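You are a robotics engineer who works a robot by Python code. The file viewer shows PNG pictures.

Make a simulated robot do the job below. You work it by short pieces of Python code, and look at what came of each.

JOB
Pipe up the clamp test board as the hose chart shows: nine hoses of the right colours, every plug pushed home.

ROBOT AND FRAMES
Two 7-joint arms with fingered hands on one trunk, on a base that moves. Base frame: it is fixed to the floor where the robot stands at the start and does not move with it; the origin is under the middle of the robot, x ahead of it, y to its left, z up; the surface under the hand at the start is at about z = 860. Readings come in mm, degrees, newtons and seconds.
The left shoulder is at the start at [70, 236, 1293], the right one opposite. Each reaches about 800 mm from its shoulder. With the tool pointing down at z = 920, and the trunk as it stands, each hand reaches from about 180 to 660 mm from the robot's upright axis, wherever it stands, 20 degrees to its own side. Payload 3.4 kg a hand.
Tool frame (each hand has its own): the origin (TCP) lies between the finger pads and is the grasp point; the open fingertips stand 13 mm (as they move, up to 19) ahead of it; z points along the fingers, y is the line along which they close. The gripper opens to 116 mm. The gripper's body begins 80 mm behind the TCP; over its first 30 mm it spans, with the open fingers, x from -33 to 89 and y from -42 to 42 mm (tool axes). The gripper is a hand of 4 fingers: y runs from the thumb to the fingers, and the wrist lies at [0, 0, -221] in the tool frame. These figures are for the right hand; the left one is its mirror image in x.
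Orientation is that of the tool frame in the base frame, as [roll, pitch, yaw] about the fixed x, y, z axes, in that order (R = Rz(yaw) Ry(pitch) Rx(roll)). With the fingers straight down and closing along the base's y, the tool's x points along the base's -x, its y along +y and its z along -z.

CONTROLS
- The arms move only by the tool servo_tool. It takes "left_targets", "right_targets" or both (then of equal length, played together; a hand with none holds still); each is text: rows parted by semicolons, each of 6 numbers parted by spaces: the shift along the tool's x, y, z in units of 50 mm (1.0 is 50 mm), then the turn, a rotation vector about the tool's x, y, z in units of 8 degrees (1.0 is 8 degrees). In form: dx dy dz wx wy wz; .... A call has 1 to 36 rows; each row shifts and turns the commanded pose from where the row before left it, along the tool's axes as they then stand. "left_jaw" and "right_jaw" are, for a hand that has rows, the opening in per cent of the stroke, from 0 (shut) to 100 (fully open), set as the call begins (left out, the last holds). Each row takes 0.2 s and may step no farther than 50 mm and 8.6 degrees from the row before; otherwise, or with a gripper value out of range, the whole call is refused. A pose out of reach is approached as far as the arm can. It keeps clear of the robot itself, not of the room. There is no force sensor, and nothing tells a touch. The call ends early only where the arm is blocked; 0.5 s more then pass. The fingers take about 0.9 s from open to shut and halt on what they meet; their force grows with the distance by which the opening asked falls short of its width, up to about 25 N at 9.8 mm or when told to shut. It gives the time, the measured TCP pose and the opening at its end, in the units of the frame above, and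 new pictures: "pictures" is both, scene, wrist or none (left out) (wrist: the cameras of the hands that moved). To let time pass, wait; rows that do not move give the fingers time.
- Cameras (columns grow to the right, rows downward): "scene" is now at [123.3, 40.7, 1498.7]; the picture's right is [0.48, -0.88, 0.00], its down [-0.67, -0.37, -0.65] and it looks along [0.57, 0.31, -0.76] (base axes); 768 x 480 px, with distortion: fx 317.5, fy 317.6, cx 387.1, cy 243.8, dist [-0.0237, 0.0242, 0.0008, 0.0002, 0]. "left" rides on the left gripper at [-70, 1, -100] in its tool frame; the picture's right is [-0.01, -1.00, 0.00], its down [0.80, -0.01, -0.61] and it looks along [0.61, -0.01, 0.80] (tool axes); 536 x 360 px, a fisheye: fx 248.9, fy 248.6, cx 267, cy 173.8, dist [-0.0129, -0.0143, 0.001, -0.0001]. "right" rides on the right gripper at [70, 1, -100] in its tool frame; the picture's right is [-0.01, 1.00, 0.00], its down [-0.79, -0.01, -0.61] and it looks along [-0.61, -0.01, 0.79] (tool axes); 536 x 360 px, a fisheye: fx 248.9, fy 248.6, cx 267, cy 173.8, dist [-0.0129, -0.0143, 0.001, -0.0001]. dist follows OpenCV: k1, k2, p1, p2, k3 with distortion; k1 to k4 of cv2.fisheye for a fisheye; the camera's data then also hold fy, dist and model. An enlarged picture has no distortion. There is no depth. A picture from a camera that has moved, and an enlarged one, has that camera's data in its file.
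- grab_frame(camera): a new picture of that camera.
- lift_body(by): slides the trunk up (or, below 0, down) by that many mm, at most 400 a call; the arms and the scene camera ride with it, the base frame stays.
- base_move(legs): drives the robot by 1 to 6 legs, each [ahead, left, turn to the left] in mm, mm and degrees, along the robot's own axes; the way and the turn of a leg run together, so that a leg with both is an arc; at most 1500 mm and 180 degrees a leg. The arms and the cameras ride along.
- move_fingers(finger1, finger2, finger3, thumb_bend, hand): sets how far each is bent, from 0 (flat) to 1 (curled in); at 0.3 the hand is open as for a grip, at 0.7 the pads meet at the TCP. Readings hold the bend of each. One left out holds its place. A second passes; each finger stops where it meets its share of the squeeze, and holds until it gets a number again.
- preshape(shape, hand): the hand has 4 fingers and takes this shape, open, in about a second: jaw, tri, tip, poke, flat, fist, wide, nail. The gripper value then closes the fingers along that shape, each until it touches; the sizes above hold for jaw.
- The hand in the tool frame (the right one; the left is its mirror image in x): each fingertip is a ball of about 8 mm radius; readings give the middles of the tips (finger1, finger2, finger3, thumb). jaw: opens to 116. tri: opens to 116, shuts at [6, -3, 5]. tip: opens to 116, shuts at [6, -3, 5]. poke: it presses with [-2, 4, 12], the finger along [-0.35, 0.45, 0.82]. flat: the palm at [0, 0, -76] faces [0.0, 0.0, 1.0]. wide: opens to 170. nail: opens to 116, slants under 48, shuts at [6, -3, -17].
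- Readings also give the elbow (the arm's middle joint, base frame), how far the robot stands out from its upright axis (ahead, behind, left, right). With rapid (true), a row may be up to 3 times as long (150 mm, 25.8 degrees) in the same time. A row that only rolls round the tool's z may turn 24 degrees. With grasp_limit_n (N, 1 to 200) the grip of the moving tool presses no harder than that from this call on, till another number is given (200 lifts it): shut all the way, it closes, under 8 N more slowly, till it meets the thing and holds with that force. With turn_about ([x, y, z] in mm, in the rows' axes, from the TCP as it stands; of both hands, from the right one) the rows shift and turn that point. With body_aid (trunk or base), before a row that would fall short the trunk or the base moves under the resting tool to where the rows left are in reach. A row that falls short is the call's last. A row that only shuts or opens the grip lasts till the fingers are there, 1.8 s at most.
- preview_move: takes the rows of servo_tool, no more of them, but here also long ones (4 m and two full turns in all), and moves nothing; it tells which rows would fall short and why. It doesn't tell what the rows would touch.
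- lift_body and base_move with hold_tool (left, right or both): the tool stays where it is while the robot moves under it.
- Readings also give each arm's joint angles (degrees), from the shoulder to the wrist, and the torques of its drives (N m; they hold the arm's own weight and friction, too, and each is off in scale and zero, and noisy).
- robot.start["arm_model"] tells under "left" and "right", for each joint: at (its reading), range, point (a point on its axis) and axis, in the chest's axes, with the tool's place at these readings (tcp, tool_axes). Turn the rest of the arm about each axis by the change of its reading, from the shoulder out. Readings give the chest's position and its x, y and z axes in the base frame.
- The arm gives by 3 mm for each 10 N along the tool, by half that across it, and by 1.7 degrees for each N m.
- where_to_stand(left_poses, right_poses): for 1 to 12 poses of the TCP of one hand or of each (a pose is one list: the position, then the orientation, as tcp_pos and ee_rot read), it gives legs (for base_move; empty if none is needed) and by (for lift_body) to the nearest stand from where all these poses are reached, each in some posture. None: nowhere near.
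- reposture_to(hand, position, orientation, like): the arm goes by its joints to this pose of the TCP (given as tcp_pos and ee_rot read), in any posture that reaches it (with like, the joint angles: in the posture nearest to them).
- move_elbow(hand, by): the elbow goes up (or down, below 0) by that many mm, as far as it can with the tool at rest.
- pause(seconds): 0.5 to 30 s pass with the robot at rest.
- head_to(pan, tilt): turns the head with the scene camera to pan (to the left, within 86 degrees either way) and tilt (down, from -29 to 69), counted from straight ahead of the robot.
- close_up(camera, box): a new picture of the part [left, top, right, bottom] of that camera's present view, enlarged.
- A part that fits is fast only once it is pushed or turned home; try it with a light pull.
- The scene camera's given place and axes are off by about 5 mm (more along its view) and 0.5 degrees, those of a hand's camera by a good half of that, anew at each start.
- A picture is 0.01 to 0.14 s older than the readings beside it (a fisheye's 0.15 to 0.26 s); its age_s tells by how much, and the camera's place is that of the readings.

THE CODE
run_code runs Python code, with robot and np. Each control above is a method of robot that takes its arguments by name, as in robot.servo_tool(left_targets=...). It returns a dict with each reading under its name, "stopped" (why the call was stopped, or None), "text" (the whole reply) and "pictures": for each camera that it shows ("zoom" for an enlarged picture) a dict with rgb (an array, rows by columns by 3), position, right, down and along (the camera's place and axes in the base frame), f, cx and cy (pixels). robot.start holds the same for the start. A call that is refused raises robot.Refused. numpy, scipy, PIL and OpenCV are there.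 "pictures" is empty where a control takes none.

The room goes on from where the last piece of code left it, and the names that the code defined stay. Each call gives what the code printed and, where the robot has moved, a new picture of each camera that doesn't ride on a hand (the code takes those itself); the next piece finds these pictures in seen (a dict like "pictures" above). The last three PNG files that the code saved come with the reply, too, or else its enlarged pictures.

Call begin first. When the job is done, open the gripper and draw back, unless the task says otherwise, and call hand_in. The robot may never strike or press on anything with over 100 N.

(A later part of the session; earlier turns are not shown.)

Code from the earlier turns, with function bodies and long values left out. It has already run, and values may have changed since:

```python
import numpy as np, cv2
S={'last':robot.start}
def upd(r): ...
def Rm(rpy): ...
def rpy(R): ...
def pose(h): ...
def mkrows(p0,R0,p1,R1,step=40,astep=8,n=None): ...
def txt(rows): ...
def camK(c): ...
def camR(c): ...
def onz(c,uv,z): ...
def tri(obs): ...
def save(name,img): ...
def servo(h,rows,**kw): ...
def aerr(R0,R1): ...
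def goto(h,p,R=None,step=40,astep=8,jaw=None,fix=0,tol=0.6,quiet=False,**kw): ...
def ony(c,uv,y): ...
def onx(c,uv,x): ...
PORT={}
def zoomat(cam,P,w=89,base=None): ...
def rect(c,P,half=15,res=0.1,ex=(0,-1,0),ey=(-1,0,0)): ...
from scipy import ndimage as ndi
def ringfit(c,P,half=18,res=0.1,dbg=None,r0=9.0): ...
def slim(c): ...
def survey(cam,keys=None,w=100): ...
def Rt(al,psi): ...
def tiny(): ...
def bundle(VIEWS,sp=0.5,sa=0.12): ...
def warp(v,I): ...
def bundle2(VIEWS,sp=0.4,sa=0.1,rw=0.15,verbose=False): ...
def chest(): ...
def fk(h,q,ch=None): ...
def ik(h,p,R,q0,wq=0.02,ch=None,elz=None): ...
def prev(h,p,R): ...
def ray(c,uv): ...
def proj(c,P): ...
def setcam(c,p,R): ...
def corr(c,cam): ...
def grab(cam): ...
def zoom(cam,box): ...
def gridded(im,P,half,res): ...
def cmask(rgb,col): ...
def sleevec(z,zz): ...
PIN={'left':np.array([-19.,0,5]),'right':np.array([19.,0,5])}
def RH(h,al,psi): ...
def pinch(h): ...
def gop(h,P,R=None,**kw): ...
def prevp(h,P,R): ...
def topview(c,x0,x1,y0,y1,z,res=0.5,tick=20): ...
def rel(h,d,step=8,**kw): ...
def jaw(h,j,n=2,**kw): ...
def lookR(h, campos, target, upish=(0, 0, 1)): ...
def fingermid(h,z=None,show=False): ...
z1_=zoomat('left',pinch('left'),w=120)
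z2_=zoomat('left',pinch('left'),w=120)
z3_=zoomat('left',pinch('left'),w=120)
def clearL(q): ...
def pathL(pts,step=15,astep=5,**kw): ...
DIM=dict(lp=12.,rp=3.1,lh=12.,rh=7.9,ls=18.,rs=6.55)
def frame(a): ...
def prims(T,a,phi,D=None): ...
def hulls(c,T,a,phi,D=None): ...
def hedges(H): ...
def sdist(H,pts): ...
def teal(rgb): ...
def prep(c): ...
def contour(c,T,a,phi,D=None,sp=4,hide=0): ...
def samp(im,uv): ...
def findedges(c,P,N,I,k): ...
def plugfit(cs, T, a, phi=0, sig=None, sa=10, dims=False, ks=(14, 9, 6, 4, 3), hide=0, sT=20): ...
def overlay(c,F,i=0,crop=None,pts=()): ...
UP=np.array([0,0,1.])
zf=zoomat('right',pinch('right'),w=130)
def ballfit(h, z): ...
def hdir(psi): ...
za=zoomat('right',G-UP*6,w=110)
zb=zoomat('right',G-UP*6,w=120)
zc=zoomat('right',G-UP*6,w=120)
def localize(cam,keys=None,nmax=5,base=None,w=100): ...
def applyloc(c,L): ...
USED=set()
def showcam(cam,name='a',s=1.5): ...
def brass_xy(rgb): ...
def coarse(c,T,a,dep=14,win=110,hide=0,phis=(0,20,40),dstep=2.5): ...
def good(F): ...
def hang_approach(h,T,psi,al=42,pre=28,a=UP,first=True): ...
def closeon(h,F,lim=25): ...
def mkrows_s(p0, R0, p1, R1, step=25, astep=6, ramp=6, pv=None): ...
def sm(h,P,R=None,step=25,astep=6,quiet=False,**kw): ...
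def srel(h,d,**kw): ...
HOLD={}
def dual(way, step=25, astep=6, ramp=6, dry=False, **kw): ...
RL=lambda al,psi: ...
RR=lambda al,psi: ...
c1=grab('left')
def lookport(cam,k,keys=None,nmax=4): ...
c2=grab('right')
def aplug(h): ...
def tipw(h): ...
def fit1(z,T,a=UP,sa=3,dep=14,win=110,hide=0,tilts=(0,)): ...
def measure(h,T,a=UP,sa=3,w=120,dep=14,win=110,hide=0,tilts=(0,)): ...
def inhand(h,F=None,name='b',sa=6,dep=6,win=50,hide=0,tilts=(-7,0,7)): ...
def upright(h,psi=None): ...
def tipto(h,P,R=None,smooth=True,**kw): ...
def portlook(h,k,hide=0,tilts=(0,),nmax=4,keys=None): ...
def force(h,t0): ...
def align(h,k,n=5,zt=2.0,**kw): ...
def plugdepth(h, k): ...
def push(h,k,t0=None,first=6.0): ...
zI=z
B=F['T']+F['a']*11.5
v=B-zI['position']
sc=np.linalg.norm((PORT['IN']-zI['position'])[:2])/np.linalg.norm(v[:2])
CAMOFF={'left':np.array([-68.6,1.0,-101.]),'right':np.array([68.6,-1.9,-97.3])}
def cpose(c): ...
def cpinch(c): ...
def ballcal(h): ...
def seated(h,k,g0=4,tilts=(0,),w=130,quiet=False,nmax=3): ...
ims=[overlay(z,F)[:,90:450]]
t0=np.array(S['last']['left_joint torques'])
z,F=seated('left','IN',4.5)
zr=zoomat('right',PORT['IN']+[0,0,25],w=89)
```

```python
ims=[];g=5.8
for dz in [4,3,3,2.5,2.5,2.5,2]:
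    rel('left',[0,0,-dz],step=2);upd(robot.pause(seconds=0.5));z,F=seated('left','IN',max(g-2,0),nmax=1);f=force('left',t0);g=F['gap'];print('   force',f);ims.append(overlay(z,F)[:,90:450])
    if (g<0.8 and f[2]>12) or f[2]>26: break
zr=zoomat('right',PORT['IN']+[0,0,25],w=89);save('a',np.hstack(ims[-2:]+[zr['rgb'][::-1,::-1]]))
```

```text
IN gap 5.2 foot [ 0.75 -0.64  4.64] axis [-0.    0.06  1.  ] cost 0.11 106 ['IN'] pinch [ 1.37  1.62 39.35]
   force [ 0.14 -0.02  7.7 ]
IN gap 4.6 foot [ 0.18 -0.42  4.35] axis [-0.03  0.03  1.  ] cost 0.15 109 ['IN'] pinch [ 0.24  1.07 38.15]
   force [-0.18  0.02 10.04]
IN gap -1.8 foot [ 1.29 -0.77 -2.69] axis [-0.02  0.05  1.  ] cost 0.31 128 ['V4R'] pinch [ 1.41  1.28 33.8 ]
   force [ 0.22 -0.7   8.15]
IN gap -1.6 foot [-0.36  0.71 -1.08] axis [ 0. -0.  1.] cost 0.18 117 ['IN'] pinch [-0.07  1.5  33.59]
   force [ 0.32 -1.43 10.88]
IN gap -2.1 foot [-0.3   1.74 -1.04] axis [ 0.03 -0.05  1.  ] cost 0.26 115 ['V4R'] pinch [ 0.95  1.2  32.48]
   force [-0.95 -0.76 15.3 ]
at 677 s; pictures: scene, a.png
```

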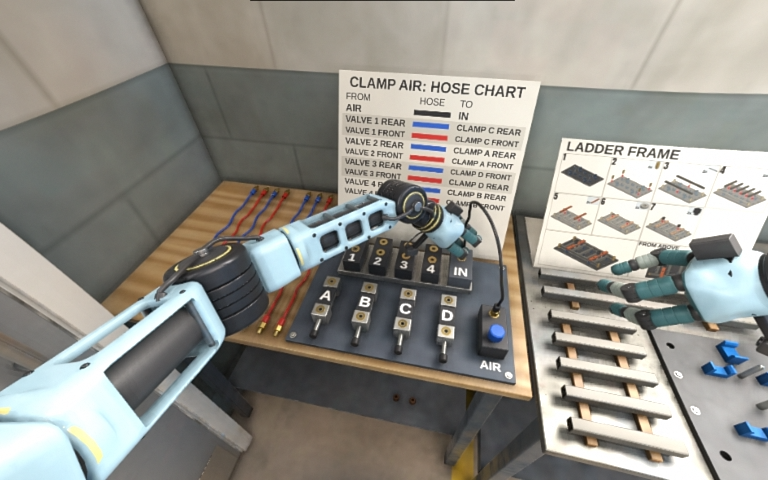

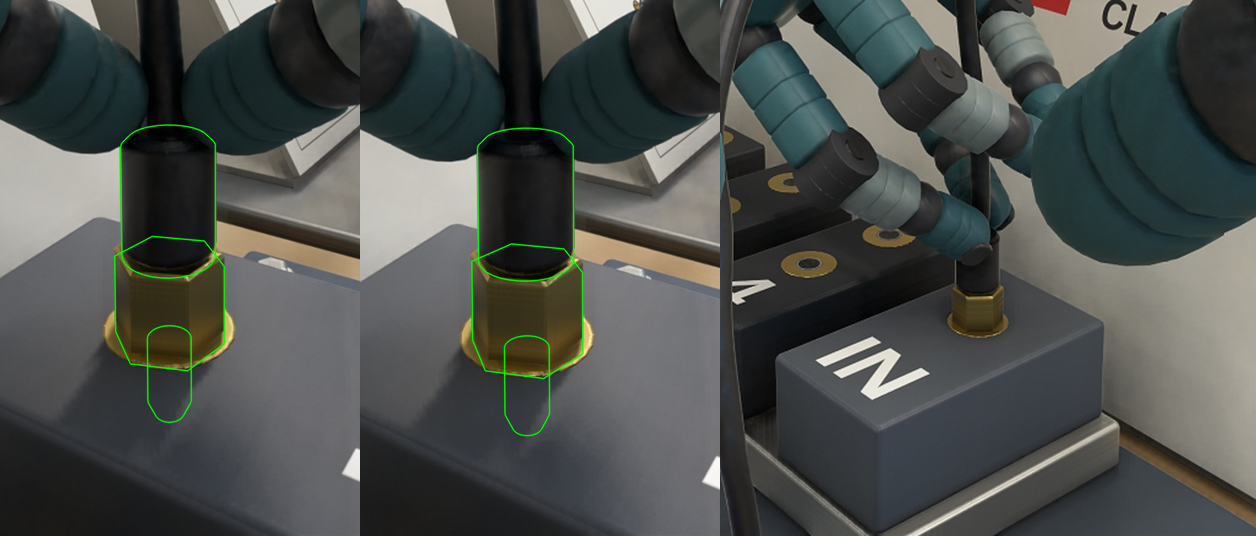

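```python
rel('left',[0,0,9],step=3);r=jaw('left',25,5);USED.add('IN')
srel('left',-70*hdir(-60)+[0,0,40],step=12)
upd(robot.pause(seconds=0.5));z,F=seated('left','IN',0);save('b',overlay(z,F))
sm('left',[520,220,1080],RL(30,-35))
c=showcam('right')
```

```text
left pinch [663.03 -68.08 985.94] err [-1.09 -0.62 -0.8 ] q [  67.   28.  -71.   81. -101.   48.   75.] clear 165
IN gap -1.5 foot [-2.15  3.71  1.17] axis [ 0.05 -0.08  1.  ] cost 0.23 82 ['V4F', 'V4R'] pinch [-35.26  62.26  74.72]
left pinch [ 520.67  221.26 1079.03] err [ 0.67  1.26 -0.97] q [ 72.  83. -62. 121. -88.  70.  93.] clear 63
at 688 s; pictures: scene, b.png, a.png
```

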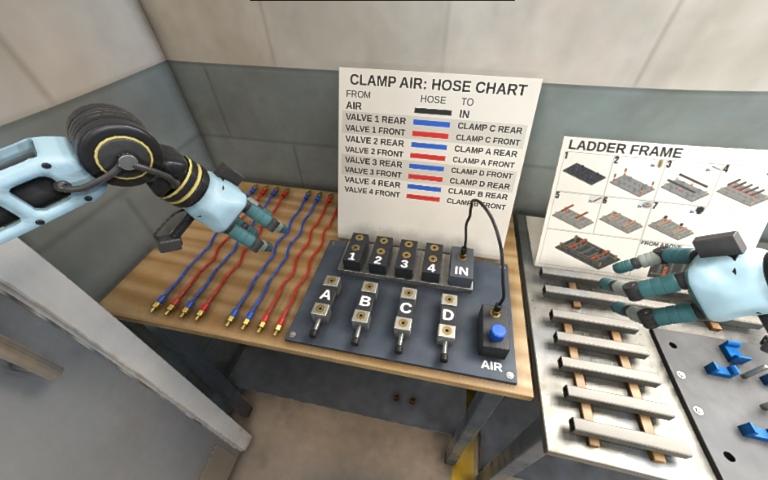

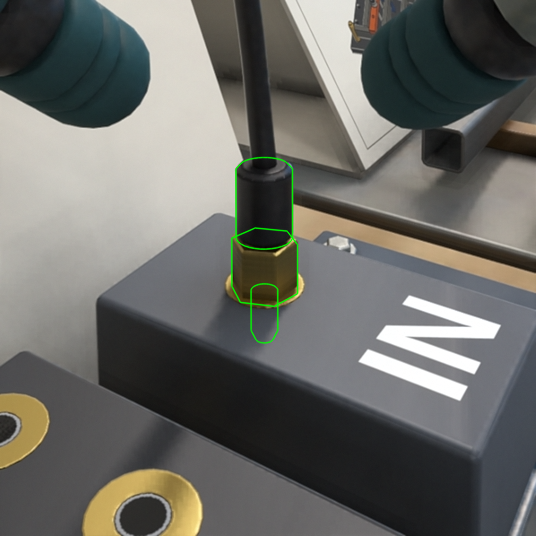

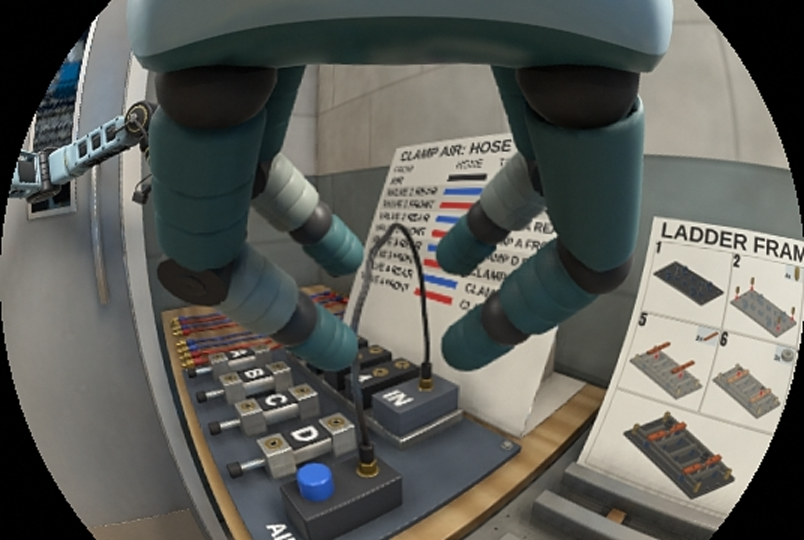

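```python
from scipy.optimize import minimize
def arch(A,B,L=404,n=30):
    A=A+[0,0,30];B=B+[0,0,30];ch=np.linalg.norm((B-A)[:2]);ds=L/n
    def xy(th): return np.r_[0,np.cumsum(np.cos(th))*ds],np.r_[0,np.cumsum(np.sin(th))*ds]
    def en(th): t=np.r_[np.pi/2,th,-np.pi/2];return (np.diff(t)**2).sum()
    s=minimize(en,np.linspace(1.5,-1.5,n),constraints=dict(type='eq',fun=lambda th:np.array([xy(th)[0][-1]-ch,xy(th)[1][-1]-(B-A)[2]])/100),method='SLSQP')
    x,y=xy(s.x);u=np.r_[(B-A)[:2]/ch,0];P=A+x[:,None]*u+y[:,None]*UP
    return np.vstack([A-[0,0,20],A-[0,0,10],P,B-[0,0,10],B-[0,0,20]])
def handpts(h):
    s=1 if h=='right' else -1;out=[]
    def cap(a,b,r,n=6):
        for t in np.linspace(0,1,n): out.append(np.r_[np.array(a)*(1-t)+np.array(b)*t,r])
    for x,yt in ((19,17),(-19,20)):
        for sg in (-1,1): cap([s*x,sg*yt,5],[s*x,sg*46,-30],9);cap([s*x,sg*46,-30],[s*x,sg*28,-80],11)
    for x in (-15,15):
        for y in (-24,0,24): cap([x,y,-92],[x,y,-115],18,2)
    cap([0,0,-140],[0,0,-200],40,4);out.append([0,0,-221,52])
    for y in (-10,10): out.append([s*76,y,-105,14])
    cap([s*33,0,-125],[s*70,0,-110],9,4);out.append([-s*45,0,-118,17])
    return np.array(out)
HP={h:handpts(h) for h in ('left','right')}
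def pen(h,P,R,hoses):
    Q=HP[h];W=P+(Q[:,:3]-PIN[h])@R.T
    if not len(hoses): return -99
    H=np.vstack(hoses);return (Q[:,3:]+3-np.linalg.norm(W[:,None]-H[None],axis=2)).max()
JOBS=[('V4R','BR','blue'),('V4F','BF','red'),('V3F','DR','red'),('V3R','DF','blue'),('V2R','AR','blue'),('V2F','AF','red'),('V1R','CR','blue'),('V1F','CF','red')]
done=[arch(PORT['AIR'],PORT['IN'])];print(done[0][:,2].max())
ps=list(range(-105,61,15));print('        ',' '.join('%4d'%p for p in ps))
for v,c_,col in JOBS:
    for k,h in ((v,'left'),(c_,'right')):
        print('%-8s'%k,' '.join('%4.0f'%pen(h,PORT[k]+[0,0,16],RH(h,42,p),done) for p in ps))
    done.append(arch(PORT[v],PORT[c_]))
# chart plane from two scene views
cs=grab('scene');print(tri([(cs,(339,67)),(corr(robot.start['pictures']['scene'],'scene'),(504,60))]),tri([(cs,(543,79)),(corr(robot.start['pictures']['scene'],'scene'),(746,98))]))
cr=grab('right');print(onz(cs,[[338,238],[506,262]],852))
save('a',cv2.resize(cr['rgb'][::-1,::-1],None,fx=2,fy=2,interpolation=cv2.INTER_CUBIC))
```

```text
1098.8783870289433
         -105  -90  -75  -60  -45  -30  -15    0   15   30   45   60
V4R       -31  -25  -20  -19  -16   -7   -5   -3   -0   13   44   27
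BR       -172 -173 -176 -180 -176 -174 -172 -165 -161 -159 -124  -90
V4F         8    6   15   39   15    8    0   -8   -2    7   26   38
BF        -11  -12  -14  -23  -26  -27  -31  -37  -31  -28  -28  -23
V3F       -18  -24  -16    5   26   30   40   21    6    9   16   12
DR         44   35   31    4  -28  -35  -34  -31  -27  -23   -3   16
V3R         4    4    7    8    6   27   27   37   29   34   24   24
DF         30    6  -14  -23  -26  -27  -31  -36  -30  -27  -27  -20
V2R       -19  -22  -18  -13   -8   -7    6   27   31   30   34   37
AR        -43  -48  -42  -40  -40  -33  -27  -26  -22  -11   11   26
V2F        10    7    8   20   32    8   18   38   37   34   29   39
AF        -11  -11  -13  -21  -26  -27  -28  -28  -23  -20  -17   -4
V1R       -19  -22  -18  -13   -9    6   32   35   31   31   32   36
CR         43   45   33   30   29    8  -14  -24  -14    5   27   36
V1F         7    5    8    6    9   26   34   36   15   21   35   40
CF         33   23   13   -1  -15  -18  -22  -23  -23  -20  -16   -2
(array([ 923.14,  185.77, 1223.05]), [1.2673092427028883, 1.2673092427027355]) (array([ 975.91, -254.4 , 1205.3 ]), [0.0572074760265928, 0.0572074760264391])
[[ 767.27  185.89  852.  ]
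 [ 756.16 -247.72  852.  ]]
at 688 s; pictures: a.png
```

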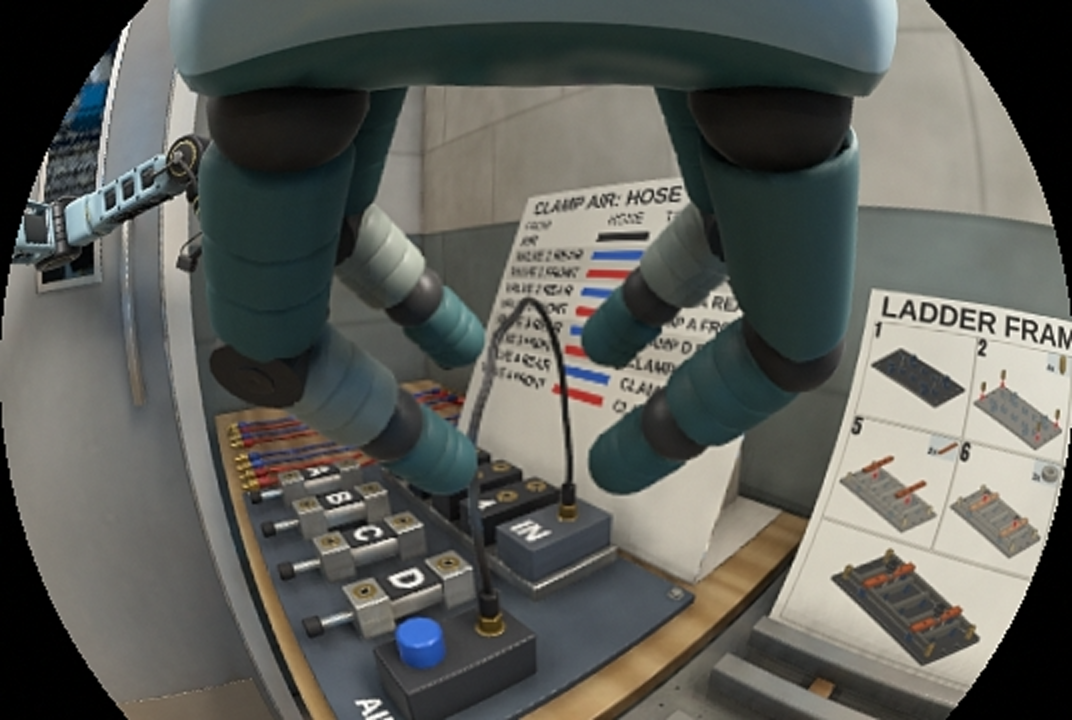

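```python
def lying(h,T,a=np.array([1.,0,0]),w=120,win=90):
    z=zoomat(h,T+a*20,w=w);F=fit1(z,T,a,sa=4,dep=5,win=win);M=F['T']+F['a']*25
    v=M-z['position'];M2=z['position']+v*(858.7-z['position'][2])/v[2]
    print('lying M',M,'on plane',M2,'axis',F['a'],'cost %.2f'%F['cost'],F['ne'],'pinch',cpinch(z))
    return z,F,M,M2
def pick_hover(y,x=470.5,al=0,psi=0):
    R=RL(al,psi)
    sm('left',[x+25,y,930],R,left_jaw=18);upd(robot.pause(seconds=0.5))
    z,F,M,M2=lying('left',np.array([x,y,858.7]));ims=[overlay(z,F)]
    if F['cost']>0.5: save('a',ims[0]);return False,F
    gop('left',np.r_[M2[:2],878],R,step=10,quiet=True);ok=False
    for it in range(4):
        upd(robot.pause(seconds=0.5));z,F,M,M2=lying('left',M2-F['a']*25,F['a'],win=50);e=M2-cpinch(z)
        if F['cost']>0.5: break
        if abs(e[1])<1.5 and abs(e[0])<1.8: ok=True;break
        rel('left',[e[0]*0.9,e[1]*0.9,0])
    F['e']=e;F['M']=M2
    ims.append(overlay(z,F,pts=[np.r_[cpinch(z)[:2],858.7]]));save('a',np.hstack(ims));return ok,F
sm('left',[500,290,1000],RL(5,0))
ok,F=pick_hover(302)
```

```text
left pinch [ 499.66  288.2  1000.29] err [-0.34 -1.8   0.29] q [ 70.  74. -68. 107. -97.  89. 122.] clear 46
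left pinch [496.15 303.72 929.84] err [ 0.65  1.72 -0.16] q [  63.   71.  -72.  100. -100.   83.  118.] clear 45
lying M [492.05 303.48 862.68] on plane [493.11 303.61 858.7 ] axis [ 1.   -0.02 -0.07] cost 0.27 132 pinch [497.41 300.68 930.79]
lying M [492.02 303.24 860.48] on plane [492.72 303.33 858.7 ] axis [ 1.   -0.02 -0.04] cost 0.16 182 pinch [493.63 300.38 877.47]
lying M [492.05 302.79 859.87] on plane [492.51 302.82 858.7 ] axis [ 1.   -0.02 -0.03] cost 0.18 185 pinch [493.23 302.58 877.67]
at 697 s; pictures: scene, a.png
```

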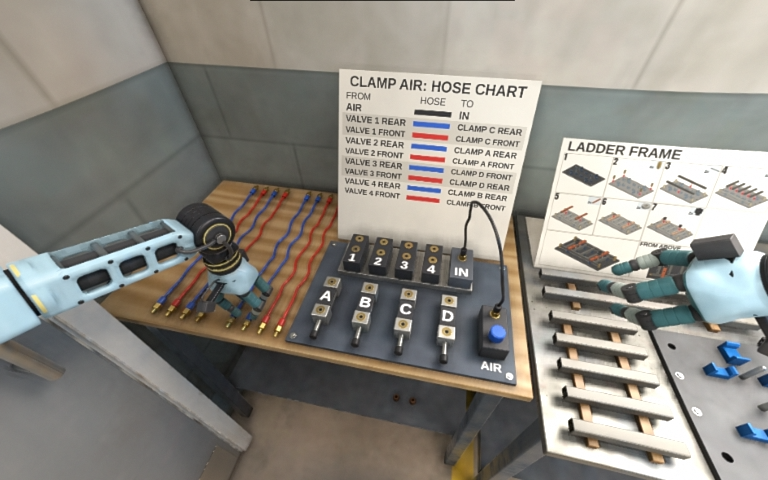

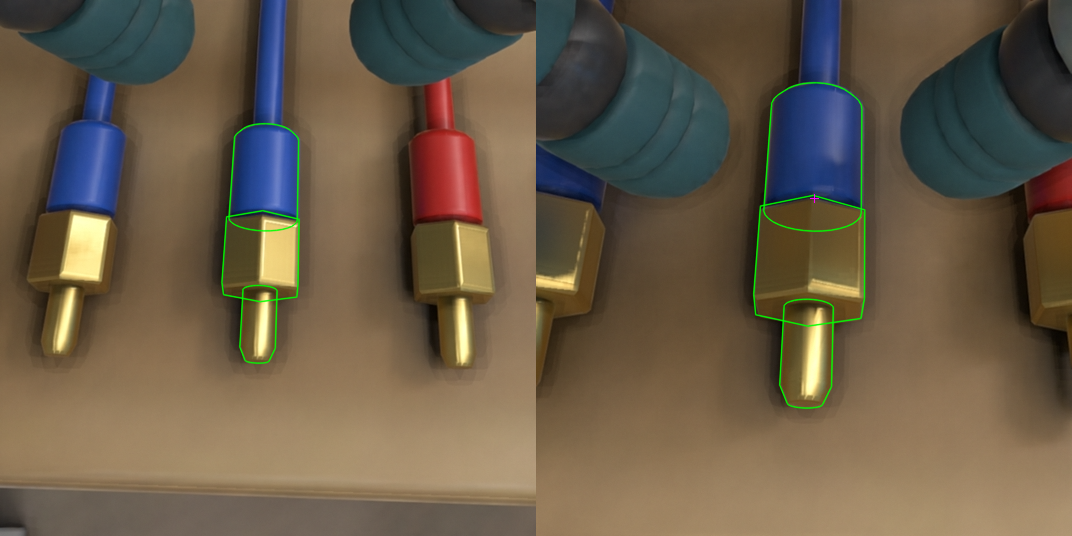

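```python
def pick_close(F):
    t0=np.array(S['last']['left_joint torques']);M=F['M'];a=F['a']
    zc=M[2]-F['e'][2]
    rel('left',[F['e'][0]+0.7,F['e'][1],860.0-zc],step=4);upd(robot.pause(seconds=0.5))
    z,F,M1,M2=lying('left',M-a*25,a,win=50);e=M1-cpinch(z);print('off',e,'force',force('left',t0));ims=[overlay(z,F,pts=[cpinch(z)])]
    if abs(e[1])>2.6 or abs(e[0])>3 or e[2]<-2.5 or F['cost']>0.5:
        save('a',ims[0]);F['e']=e;F['M']=M1;print('not closing');return False,F
    r=jaw('left',0,2,grasp_limit_n=200);upd(robot.pause(seconds=0.5));r=S['last'];print(r['left_width'],r['left_fingertips'])
    p,R=pose('left');HOLD['left']=(R.T@(F['T']-p),R.T@F['a'])
    rel('left',[3,0,40],step=8);upd(robot.pause(seconds=0.5))
    z,F=inhand('left',name=None,tilts=(0,));ims.append(overlay(z,F));save('a',np.hstack(ims));return True,F
ok,F=pick_close(F)
```

```text
lying M [492.   303.85 860.28] on plane [492.72 303.9  858.7 ] axis [ 1.   -0.02 -0.04] cost 0.22 207 pinch [493.33 302.78 860.76]
off [-1.33  1.06 -0.49] force [ 0.13 -0.05  0.1 ]
5.9 [[-19.2, 11.0, 3.7], [19.1, 6.5, 5.6], [18.4, -7.2, 4.1], [-18.8, -10.2, 2.6]]
left in hand tip [-44.22   0.48   6.14] angle 96.1 side 0.0 cost 0.68 106
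at 705 s; pictures: scene, a.png
```

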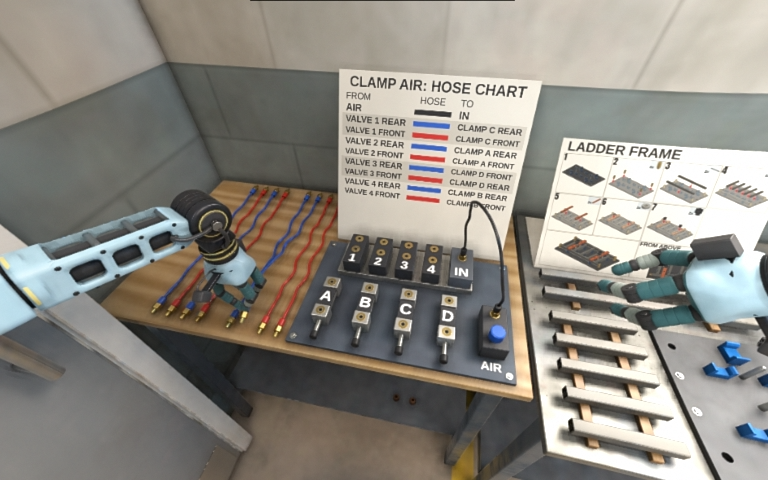

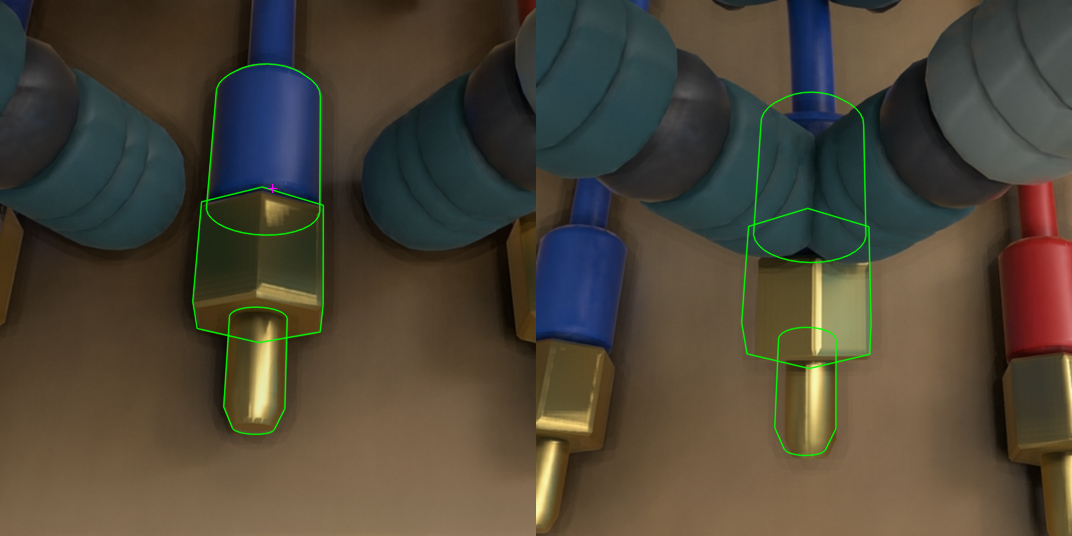

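```python
rel('left',[-3,0,-26],step=6)
r=jaw('left',18,5);upd(robot.pause(seconds=0.7))
z,F,M1,M2=lying('left',np.array([467.5,303,859.]),win=100);save('a',overlay(z,F,pts=[np.r_[cpinch(z)[:2],858.7]]))
```

```text
lying M [489.85 302.53 861.93] on plane [491.13 302.6  858.7 ] axis [ 1.   -0.01 -0.07] cost 0.49 190 pinch [492.25 302.97 875.28]
at 711 s; pictures: scene, a.png
```

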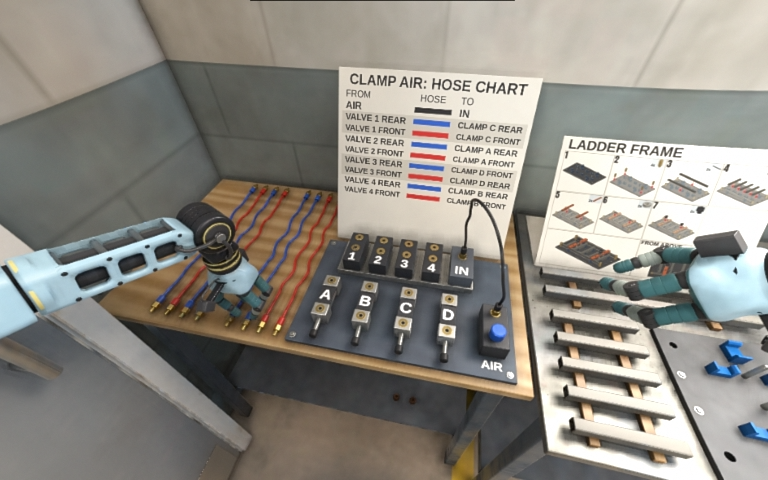

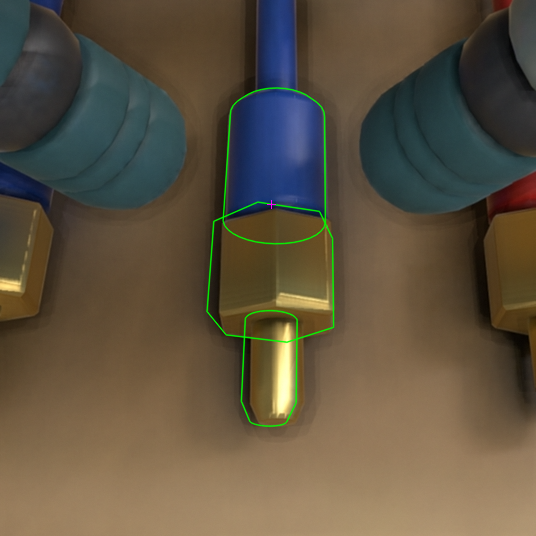

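```python
def press_table(xy,z0=863,fmin=5.5):
    z=zoomat('left',pinch('left'),w=120);d=np.r_[xy,z0]-cpinch(z);rel('left',d,step=4);upd(robot.pause(seconds=0.5))
    t0=np.array(S['last']['left_joint torques'])
    for i,dz in enumerate([4,2,1.5,1.5,1.5]):
        rel('left',[0,0,-dz],step=2);upd(robot.pause(seconds=0.5));f=force('left',t0);print('  z %.1f'%pinch('left')[2],f)
        if f[2]>fmin: break
    return f
press_table([491.5,302.4])
z,F,M1,M2=lying('left',np.array([466.5,302.6,859.]),win=40);ims=[overlay(z,F,pts=[cpinch(z)])]
r=jaw('left',0,2,grasp_limit_n=12);r=upd(robot.pause(seconds=0.5));print(r['left_width'],r['left_fingertips'])
ims.append(zoomat('left',M1-[5,0,0],w=120)['rgb'][::-1,::-1])
p,R=pose('left');HOLD['left']=(R.T@(F['T']-p),R.T@F['a'])
rel('left',[0,0,18],step=5);r=upd(robot.pause(seconds=1));print(r['left_width'],r['left_fingertips'])
z,F=inhand('left',name=None,tilts=(0,));ims.append(overlay(z,F));save('a',np.hstack(ims))
```

```text
z 858.6 [0.42 0.19 3.31]
  z 858.4 [-0.45  1.2   7.33]
lying M [491.03 302.98 859.02] on plane [491.18 302.99 858.7 ] axis [ 1.    0.02 -0.04] cost 0.25 209 pinch [493.29 302.55 858.54]
2.5 [[-19.0, 15.8, 4.7], [18.6, 8.0, 7.5], [19.4, -11.8, 7.4], [-19.2, -13.1, 5.5]]
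3.5 [[-18.5, 12.2, 4.0], [19.1, 7.1, 6.3], [19.1, -11.1, 6.3], [-18.8, -9.8, 4.1]]
left in hand tip [-43.62   3.55   4.52] angle 93.1 side -1.0 cost 0.55 132
at 719 s; pictures: scene, a.png
```

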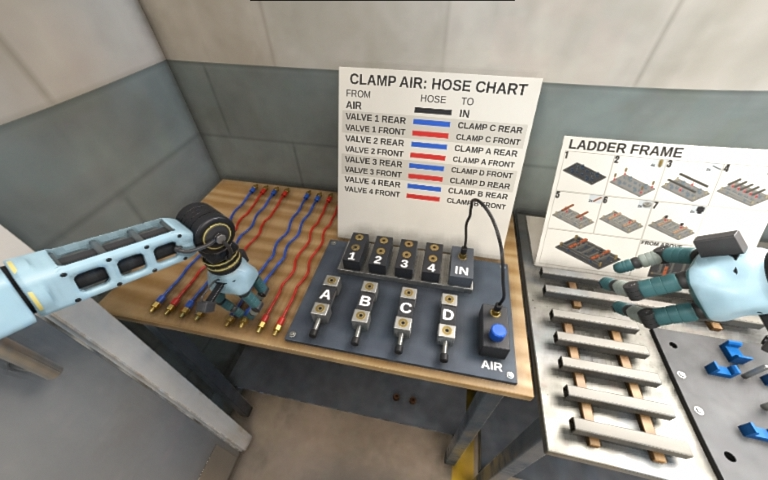

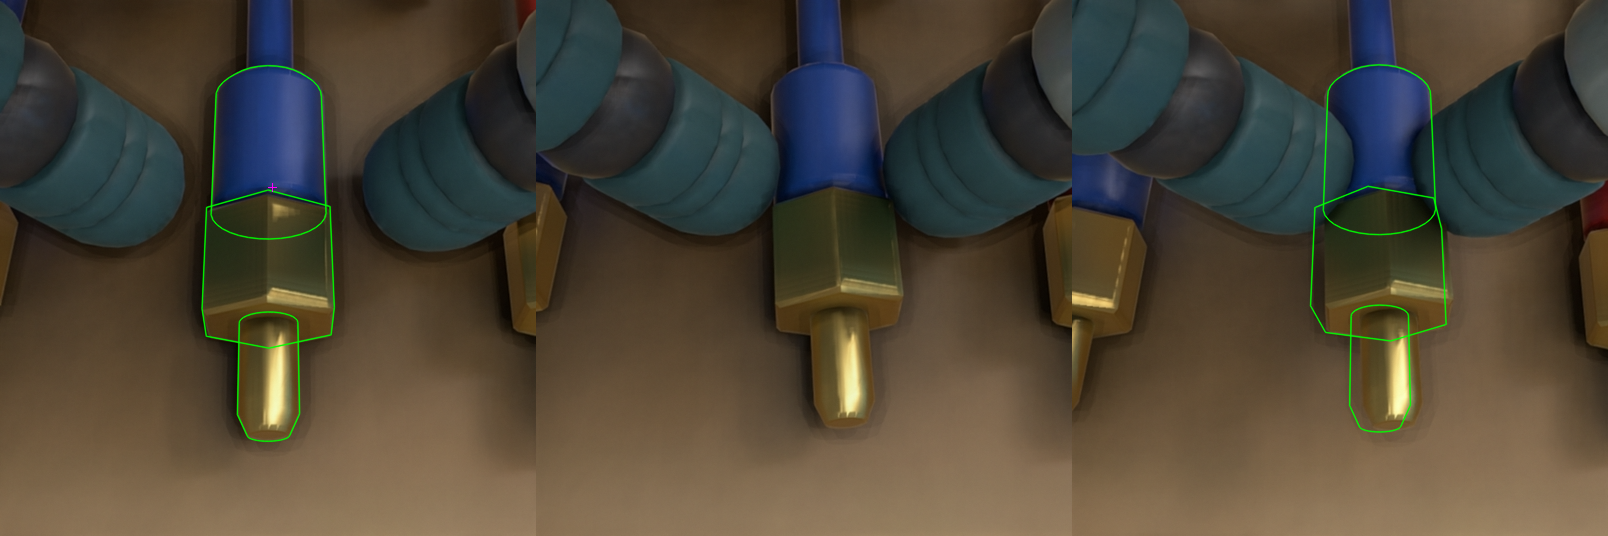

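```python
ims=[]
def gapview(h):
    z=zoomat(h,pinch(h),w=110);p,R=cpose(z);P=cpinch(z);vd=P-z['position'];vd/=np.linalg.norm(vd);ex=R[:,1];ey=np.cross(vd,ex)
    if ey@R[:,2]<0: ey=-ey
    im=rect(z,P+ey*5,22,0.1,ex=ex,ey=ey);m=teal(im)[110:230];col=m.sum(0)>6
    l=np.nonzero(col[:220])[0];r_=np.nonzero(col[220:])[0]
    return im,(r_.min()+220-l.max())*0.1 if len(l) and len(r_) else None
for i in range(3):
    im,g=gapview('left');ims.append(im);print(g,S['last']['left_fingertips']);upd(robot.pause(seconds=5))
save('a',np.hstack(ims))
```

```text
7.300000000000001 [[-18.5, 12.2, 4.0], [19.1, 7.1, 6.3], [19.1, -11.1, 6.3], [-18.8, -9.8, 4.1]]
7.300000000000001 [[-18.5, 12.2, 4.0], [19.1, 7.1, 6.3], [19.1, -11.1, 6.3], [-18.8, -9.8, 4.1]]
7.2 [[-18.5, 12.2, 4.0], [19.1, 7.1, 6.3], [19.1, -11.1, 6.3], [-18.8, -9.8, 4.1]]
at 734 s; pictures: scene, a.png
```

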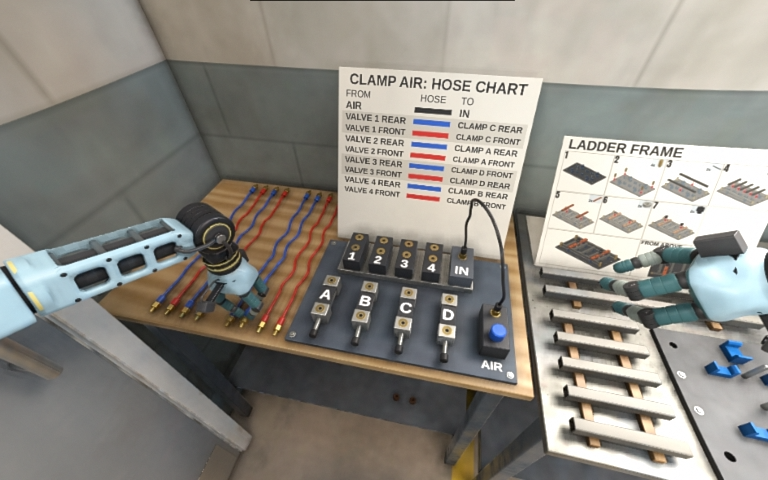

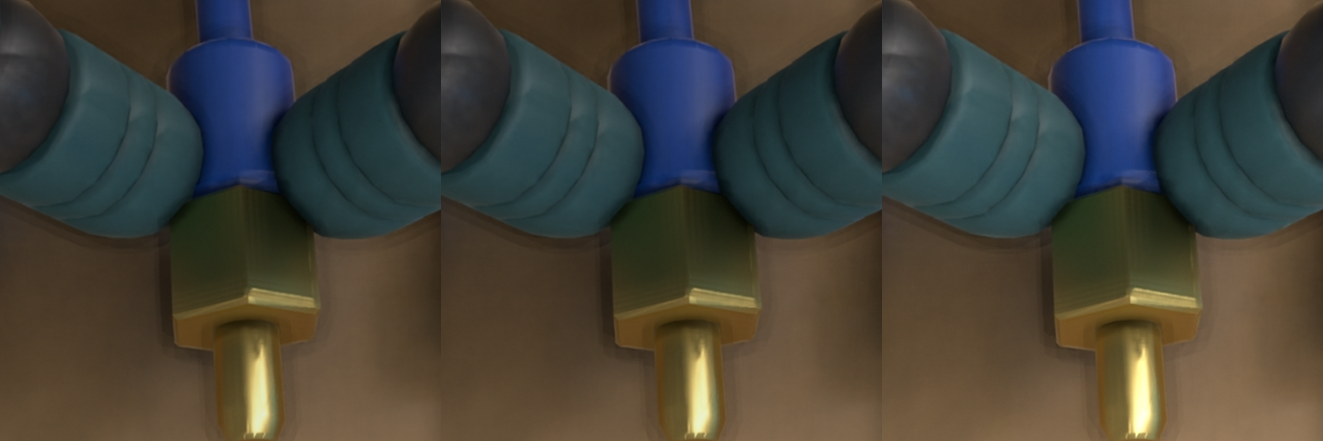

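```python
rel('left',[0,0,-9],step=4)
r=jaw('left',18,5);upd(robot.pause(seconds=0.7))
z,F,M1,M2=lying('left',np.array([466.5,303,859.]),win=60)
press_table(M2[:2]-[6,0],fmin=4.5)
z,F,M1,M2=lying('left',M2-[25,0,0],win=40);ims=[overlay(z,F,pts=[cpinch(z)])[40:481,50:491]]
r=jaw('left',0,2,grasp_limit_n=12);r=upd(robot.pause(seconds=0.5));print(r['left_width'],r['left_fingertips'])
im,g=gapview('left');ims.append(im);print(g)
p,R=pose('left');HOLD['left']=(R.T@(F['T']-p),R.T@F['a'])
rel('left',[0,0,18],step=5);r=upd(robot.pause(seconds=2));print(r['left_width'],r['left_fingertips'])
im,g=gapview('left');ims.append(im);print(g);save('a',np.hstack(ims))
```

```text
lying M [489.16 302.   860.32] on plane [489.84 302.05 858.7 ] axis [ 1.    0.02 -0.03] cost 0.22 204 pinch [491.86 301.48 865.39]
  z 859.2 [0.35 0.52 2.59]
  z 859.2 [ 1.24 -0.4   6.79]
lying M [488.95 302.18 859.57] on plane [489.41 302.21 858.7 ] axis [ 1.   -0.   -0.02] cost 0.55 204 pinch [484.31 302.16 858.65]
6.5 [[-19.3, 11.4, 3.8], [18.9, 7.8, 6.5], [19.2, -12.7, 6.7], [-18.8, -12.9, 4.4]]
15.0
0.1 [[-18.6, 5.8, 6.3], [19.3, 7.5, 5.6], [18.7, -10.5, 6.3], [-18.8, -5.3, 4.7]]
0.1
at 747 s; pictures: scene, a.png
```

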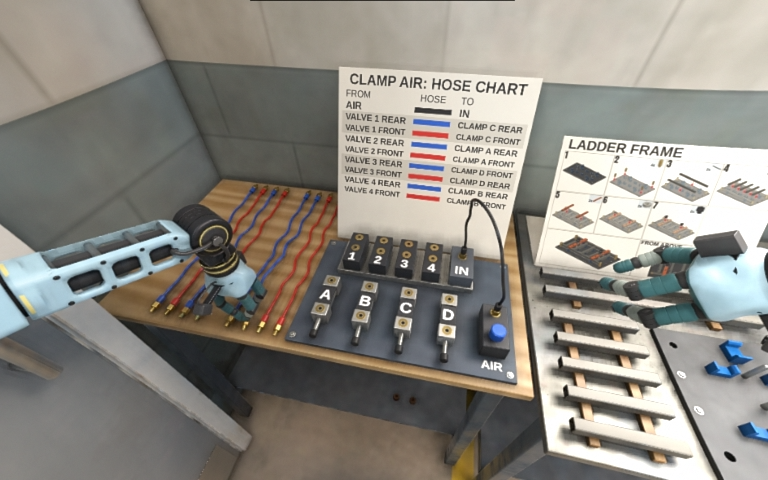

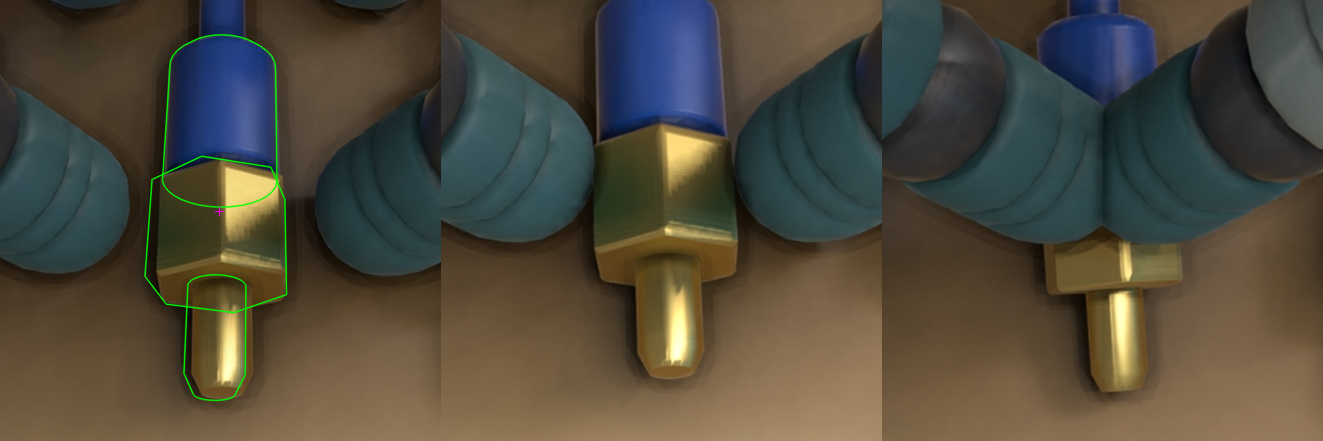

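```python
rel('left',[0,0,-5],step=4)
r=jaw('left',18,5);upd(robot.pause(seconds=0.7))
sm('left',[491,302.3,872],RL(20,0));upd(robot.pause(seconds=0.5))
z,F,M1,M2=lying('left',np.array([464,302.3,859.]),win=60)
press_table(M2[:2]+[0.5,0],fmin=3.5)
z,F,M1,M2=lying('left',M2-[25,0,0],win=40);ims=[overlay(z,F,pts=[cpinch(z)])[40:481,50:491]]
r=jaw('left',0,2,grasp_limit_n=6);r=upd(robot.pause(seconds=1.0));print(r['left_width'],r['left_fingertips'])
im,g=gapview('left');ims.append(im);print(g)
p,R=pose('left');HOLD['left']=(R.T@(F['T']-p),R.T@F['a'])
rel('left',[0,0,18],step=4);r=upd(robot.pause(seconds=2));print(r['left_width'],r['left_fingertips'])
im,g=gapview('left');ims.append(im);print(g);save('a',np.hstack(ims))
```

```text
left pinch [491.84 302.78 871.78] err [ 0.84  0.48 -0.22] q [  55.   83.  -79.  115. -119.   54.  131.] clear 65
lying M [491.84 303.97 860.15] on plane [493.12 304.08 858.7 ] axis [ 1.    0.05 -0.02] cost 0.18 172 pinch [492.18 300.49 872.31]
  z 861.6 [-1.35  0.86  5.78]
lying M [489.48 303.31 862.5 ] on plane [493.27 303.57 858.7 ] axis [ 1.    0.02 -0.06] cost 0.60 180 pinch [492.63 301.79 860.86]
5.0 [[-19.0, 14.1, 3.8], [19.0, 7.3, 3.9], [18.7, -4.5, 4.1], [-18.1, -10.1, 3.7]]
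9.9
0.0 [[-18.9, 7.3, 5.3], [19.1, 6.1, 4.7], [19.4, -4.8, 5.1], [-19.5, -4.0, 3.8]]
0.1
at 762 s; pictures: scene, a.png
```

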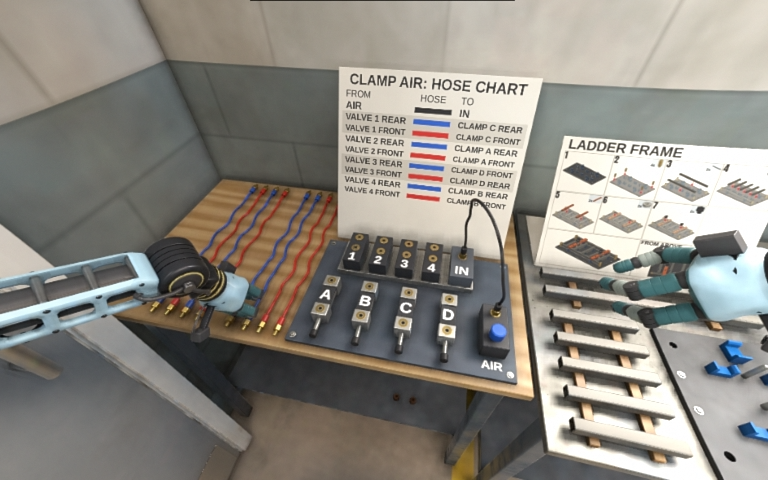

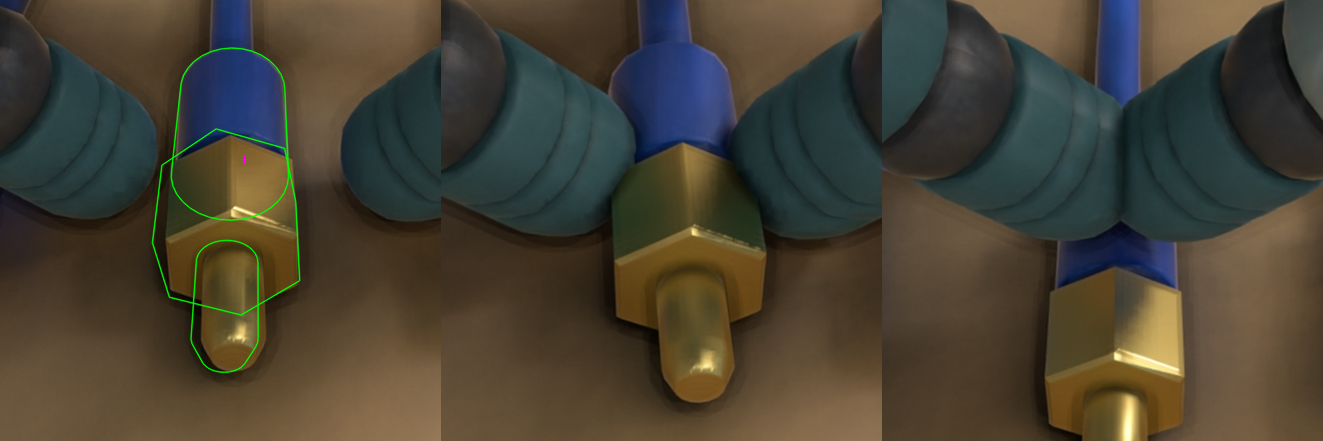

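```python
def hose_y(z,x,y0,col,zh=855.5,half=16):
    im,raw,xs,ys=topview(z,x-6,x+6,y0-half,y0+half,zh,0.25);m=cmask(raw,col);w=m.mean(0)>0.4
    lab,n=ndi.label(w)
    if n==0: return None
    c=[ys[lab==i+1].mean() for i in range(n) if (lab==i+1).sum()>10];return min(c,key=lambda v:abs(v-y0)) if c else None
def drag_grip(y0,col,x=565):
    R=RL(20,0);sm('left',[x+12,y0,890],R,left_jaw=15);upd(robot.pause(seconds=0.5))
    z=zoomat('left',[x,y0,856],w=120);y=hose_y(z,x,y0,col);print('hose y',y)
    if y is None: save('a',z['rgb'][::-1,::-1]);return None
    rel('left',np.array([x,y,872])-cpinch(z),step=6);upd(robot.pause(seconds=0.5))
    z=zoomat('left',[x,y,856],w=120);y=hose_y(z,x-8,y,col) or y
    press_table([x,y],z0=863,fmin=4.5)
    r=jaw('left',0,2,grasp_limit_n=6);r=upd(robot.pause(seconds=0.7));print(r['left_fingertips'])
    rel('left',[0,0,7],step=3);r=upd(robot.pause(seconds=0.5));print(r['left_fingertips'][0],r['left_fingertips'][3],pinch('left'))
    z=zoomat('left',pinch('left'),w=160);save('a',z['rgb'][::-1,::-1]);return y
rel('left',[0,0,8]);y=drag_grip(302,'blue')
```

```text
left pinch [578.92 300.09 890.  ] err [ 1.92 -1.91  0.  ] q [  60.   68.  -76.   96. -113.   61.  122.] clear 44
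hose y 302.125
  z 860.8 [-0.03  0.83  3.93]
  z 860.7 [ 0.66 -0.45  5.28]
[[-19.7, 12.6, 4.2], [19.1, 5.8, 7.4], [18.6, -4.9, 6.4], [-18.4, -1.5, 3.9]]
[-19.7, 12.6, 4.2] [-18.5, -3.5, 5.5] [560.71 304.04 863.42]
at 775 s; pictures: scene, a.png
```

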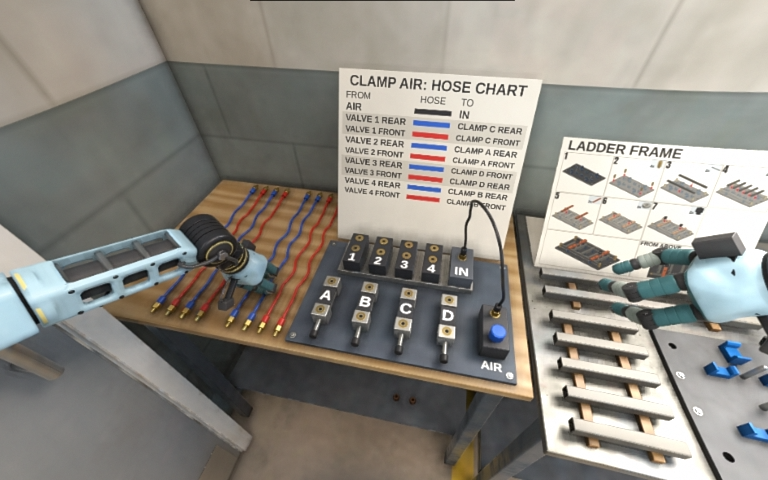

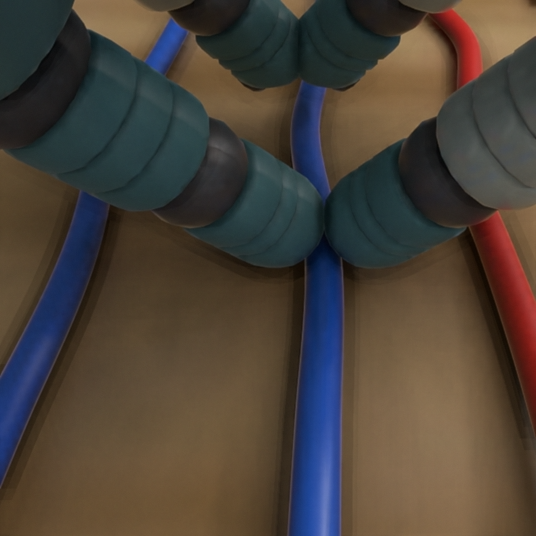

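```python
r=sm('left',[461,304,867],step=8);print(r['left_fingertips'][0],r['left_fingertips'][3])
upd(robot.pause(seconds=1))
c=showcam('left');z=zoomat('scene',[420,302,840],w=128);save('b',z['rgb'])
```

```text
left pinch [462.92 304.65 868.3 ] err [1.92 0.65 1.3 ] q [  50.   87.  -78.  120. -121.   51.  133.] clear 59
[-18.8, 13.0, 5.5] [-18.5, -3.5, 5.5]
at 780 s; pictures: scene, a.png, b.png
```

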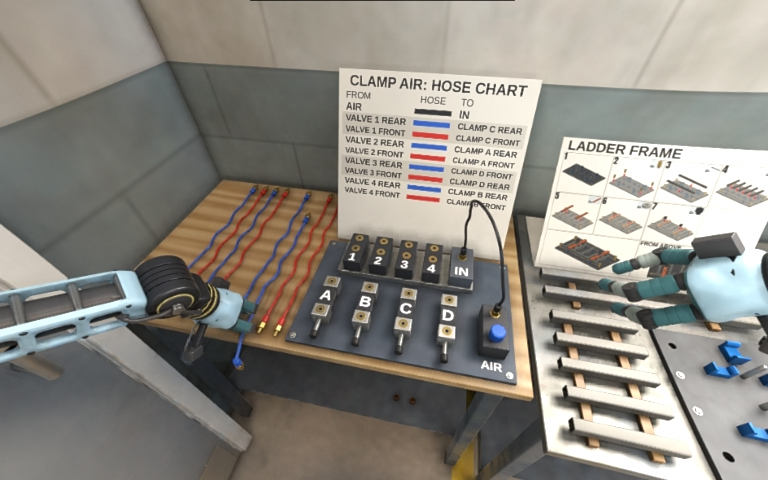

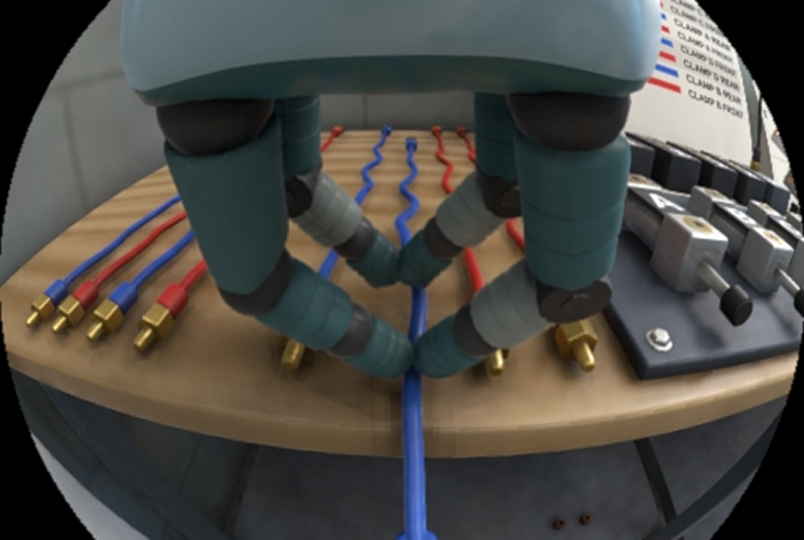

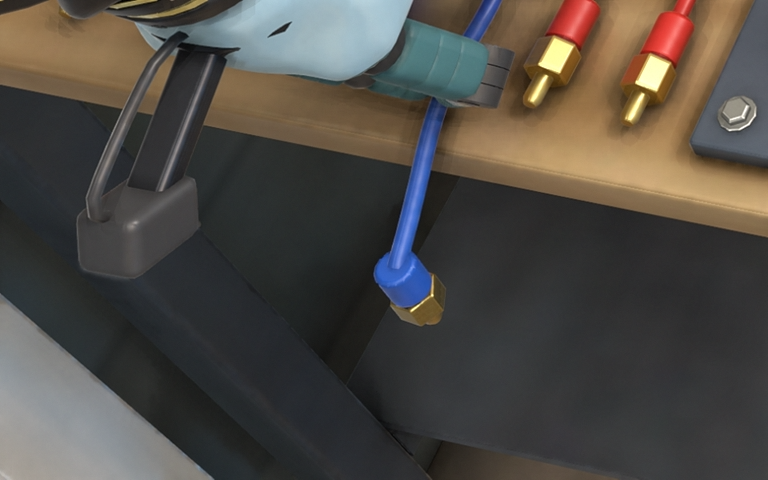

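```python
rel('left',[0,0,-4],step=3);r=jaw('left',17,5);rel('left',[0,0,35],step=10)
sm('left',[385,303,900],RL(30,-8));upd(robot.pause(seconds=0.5))
c=showcam('left');z,F=measure('left',np.array([406,303,812.]),w=120,sa=10,dep=20,win=130);print(F['T'],F['a'],F['cost'],F['ne']);save('b',overlay(z,F))
```

```text
left pinch [383.49 303.55 899.41] err [-1.51  0.55 -0.59] q [  52.  112.  -91.  139. -136.   31.  134.] clear 66
[405.63 296.94 806.05] [-0.01  0.    1.  ] 0.06623180670750202 101
at 788 s; pictures: scene, a.png, b.png
```

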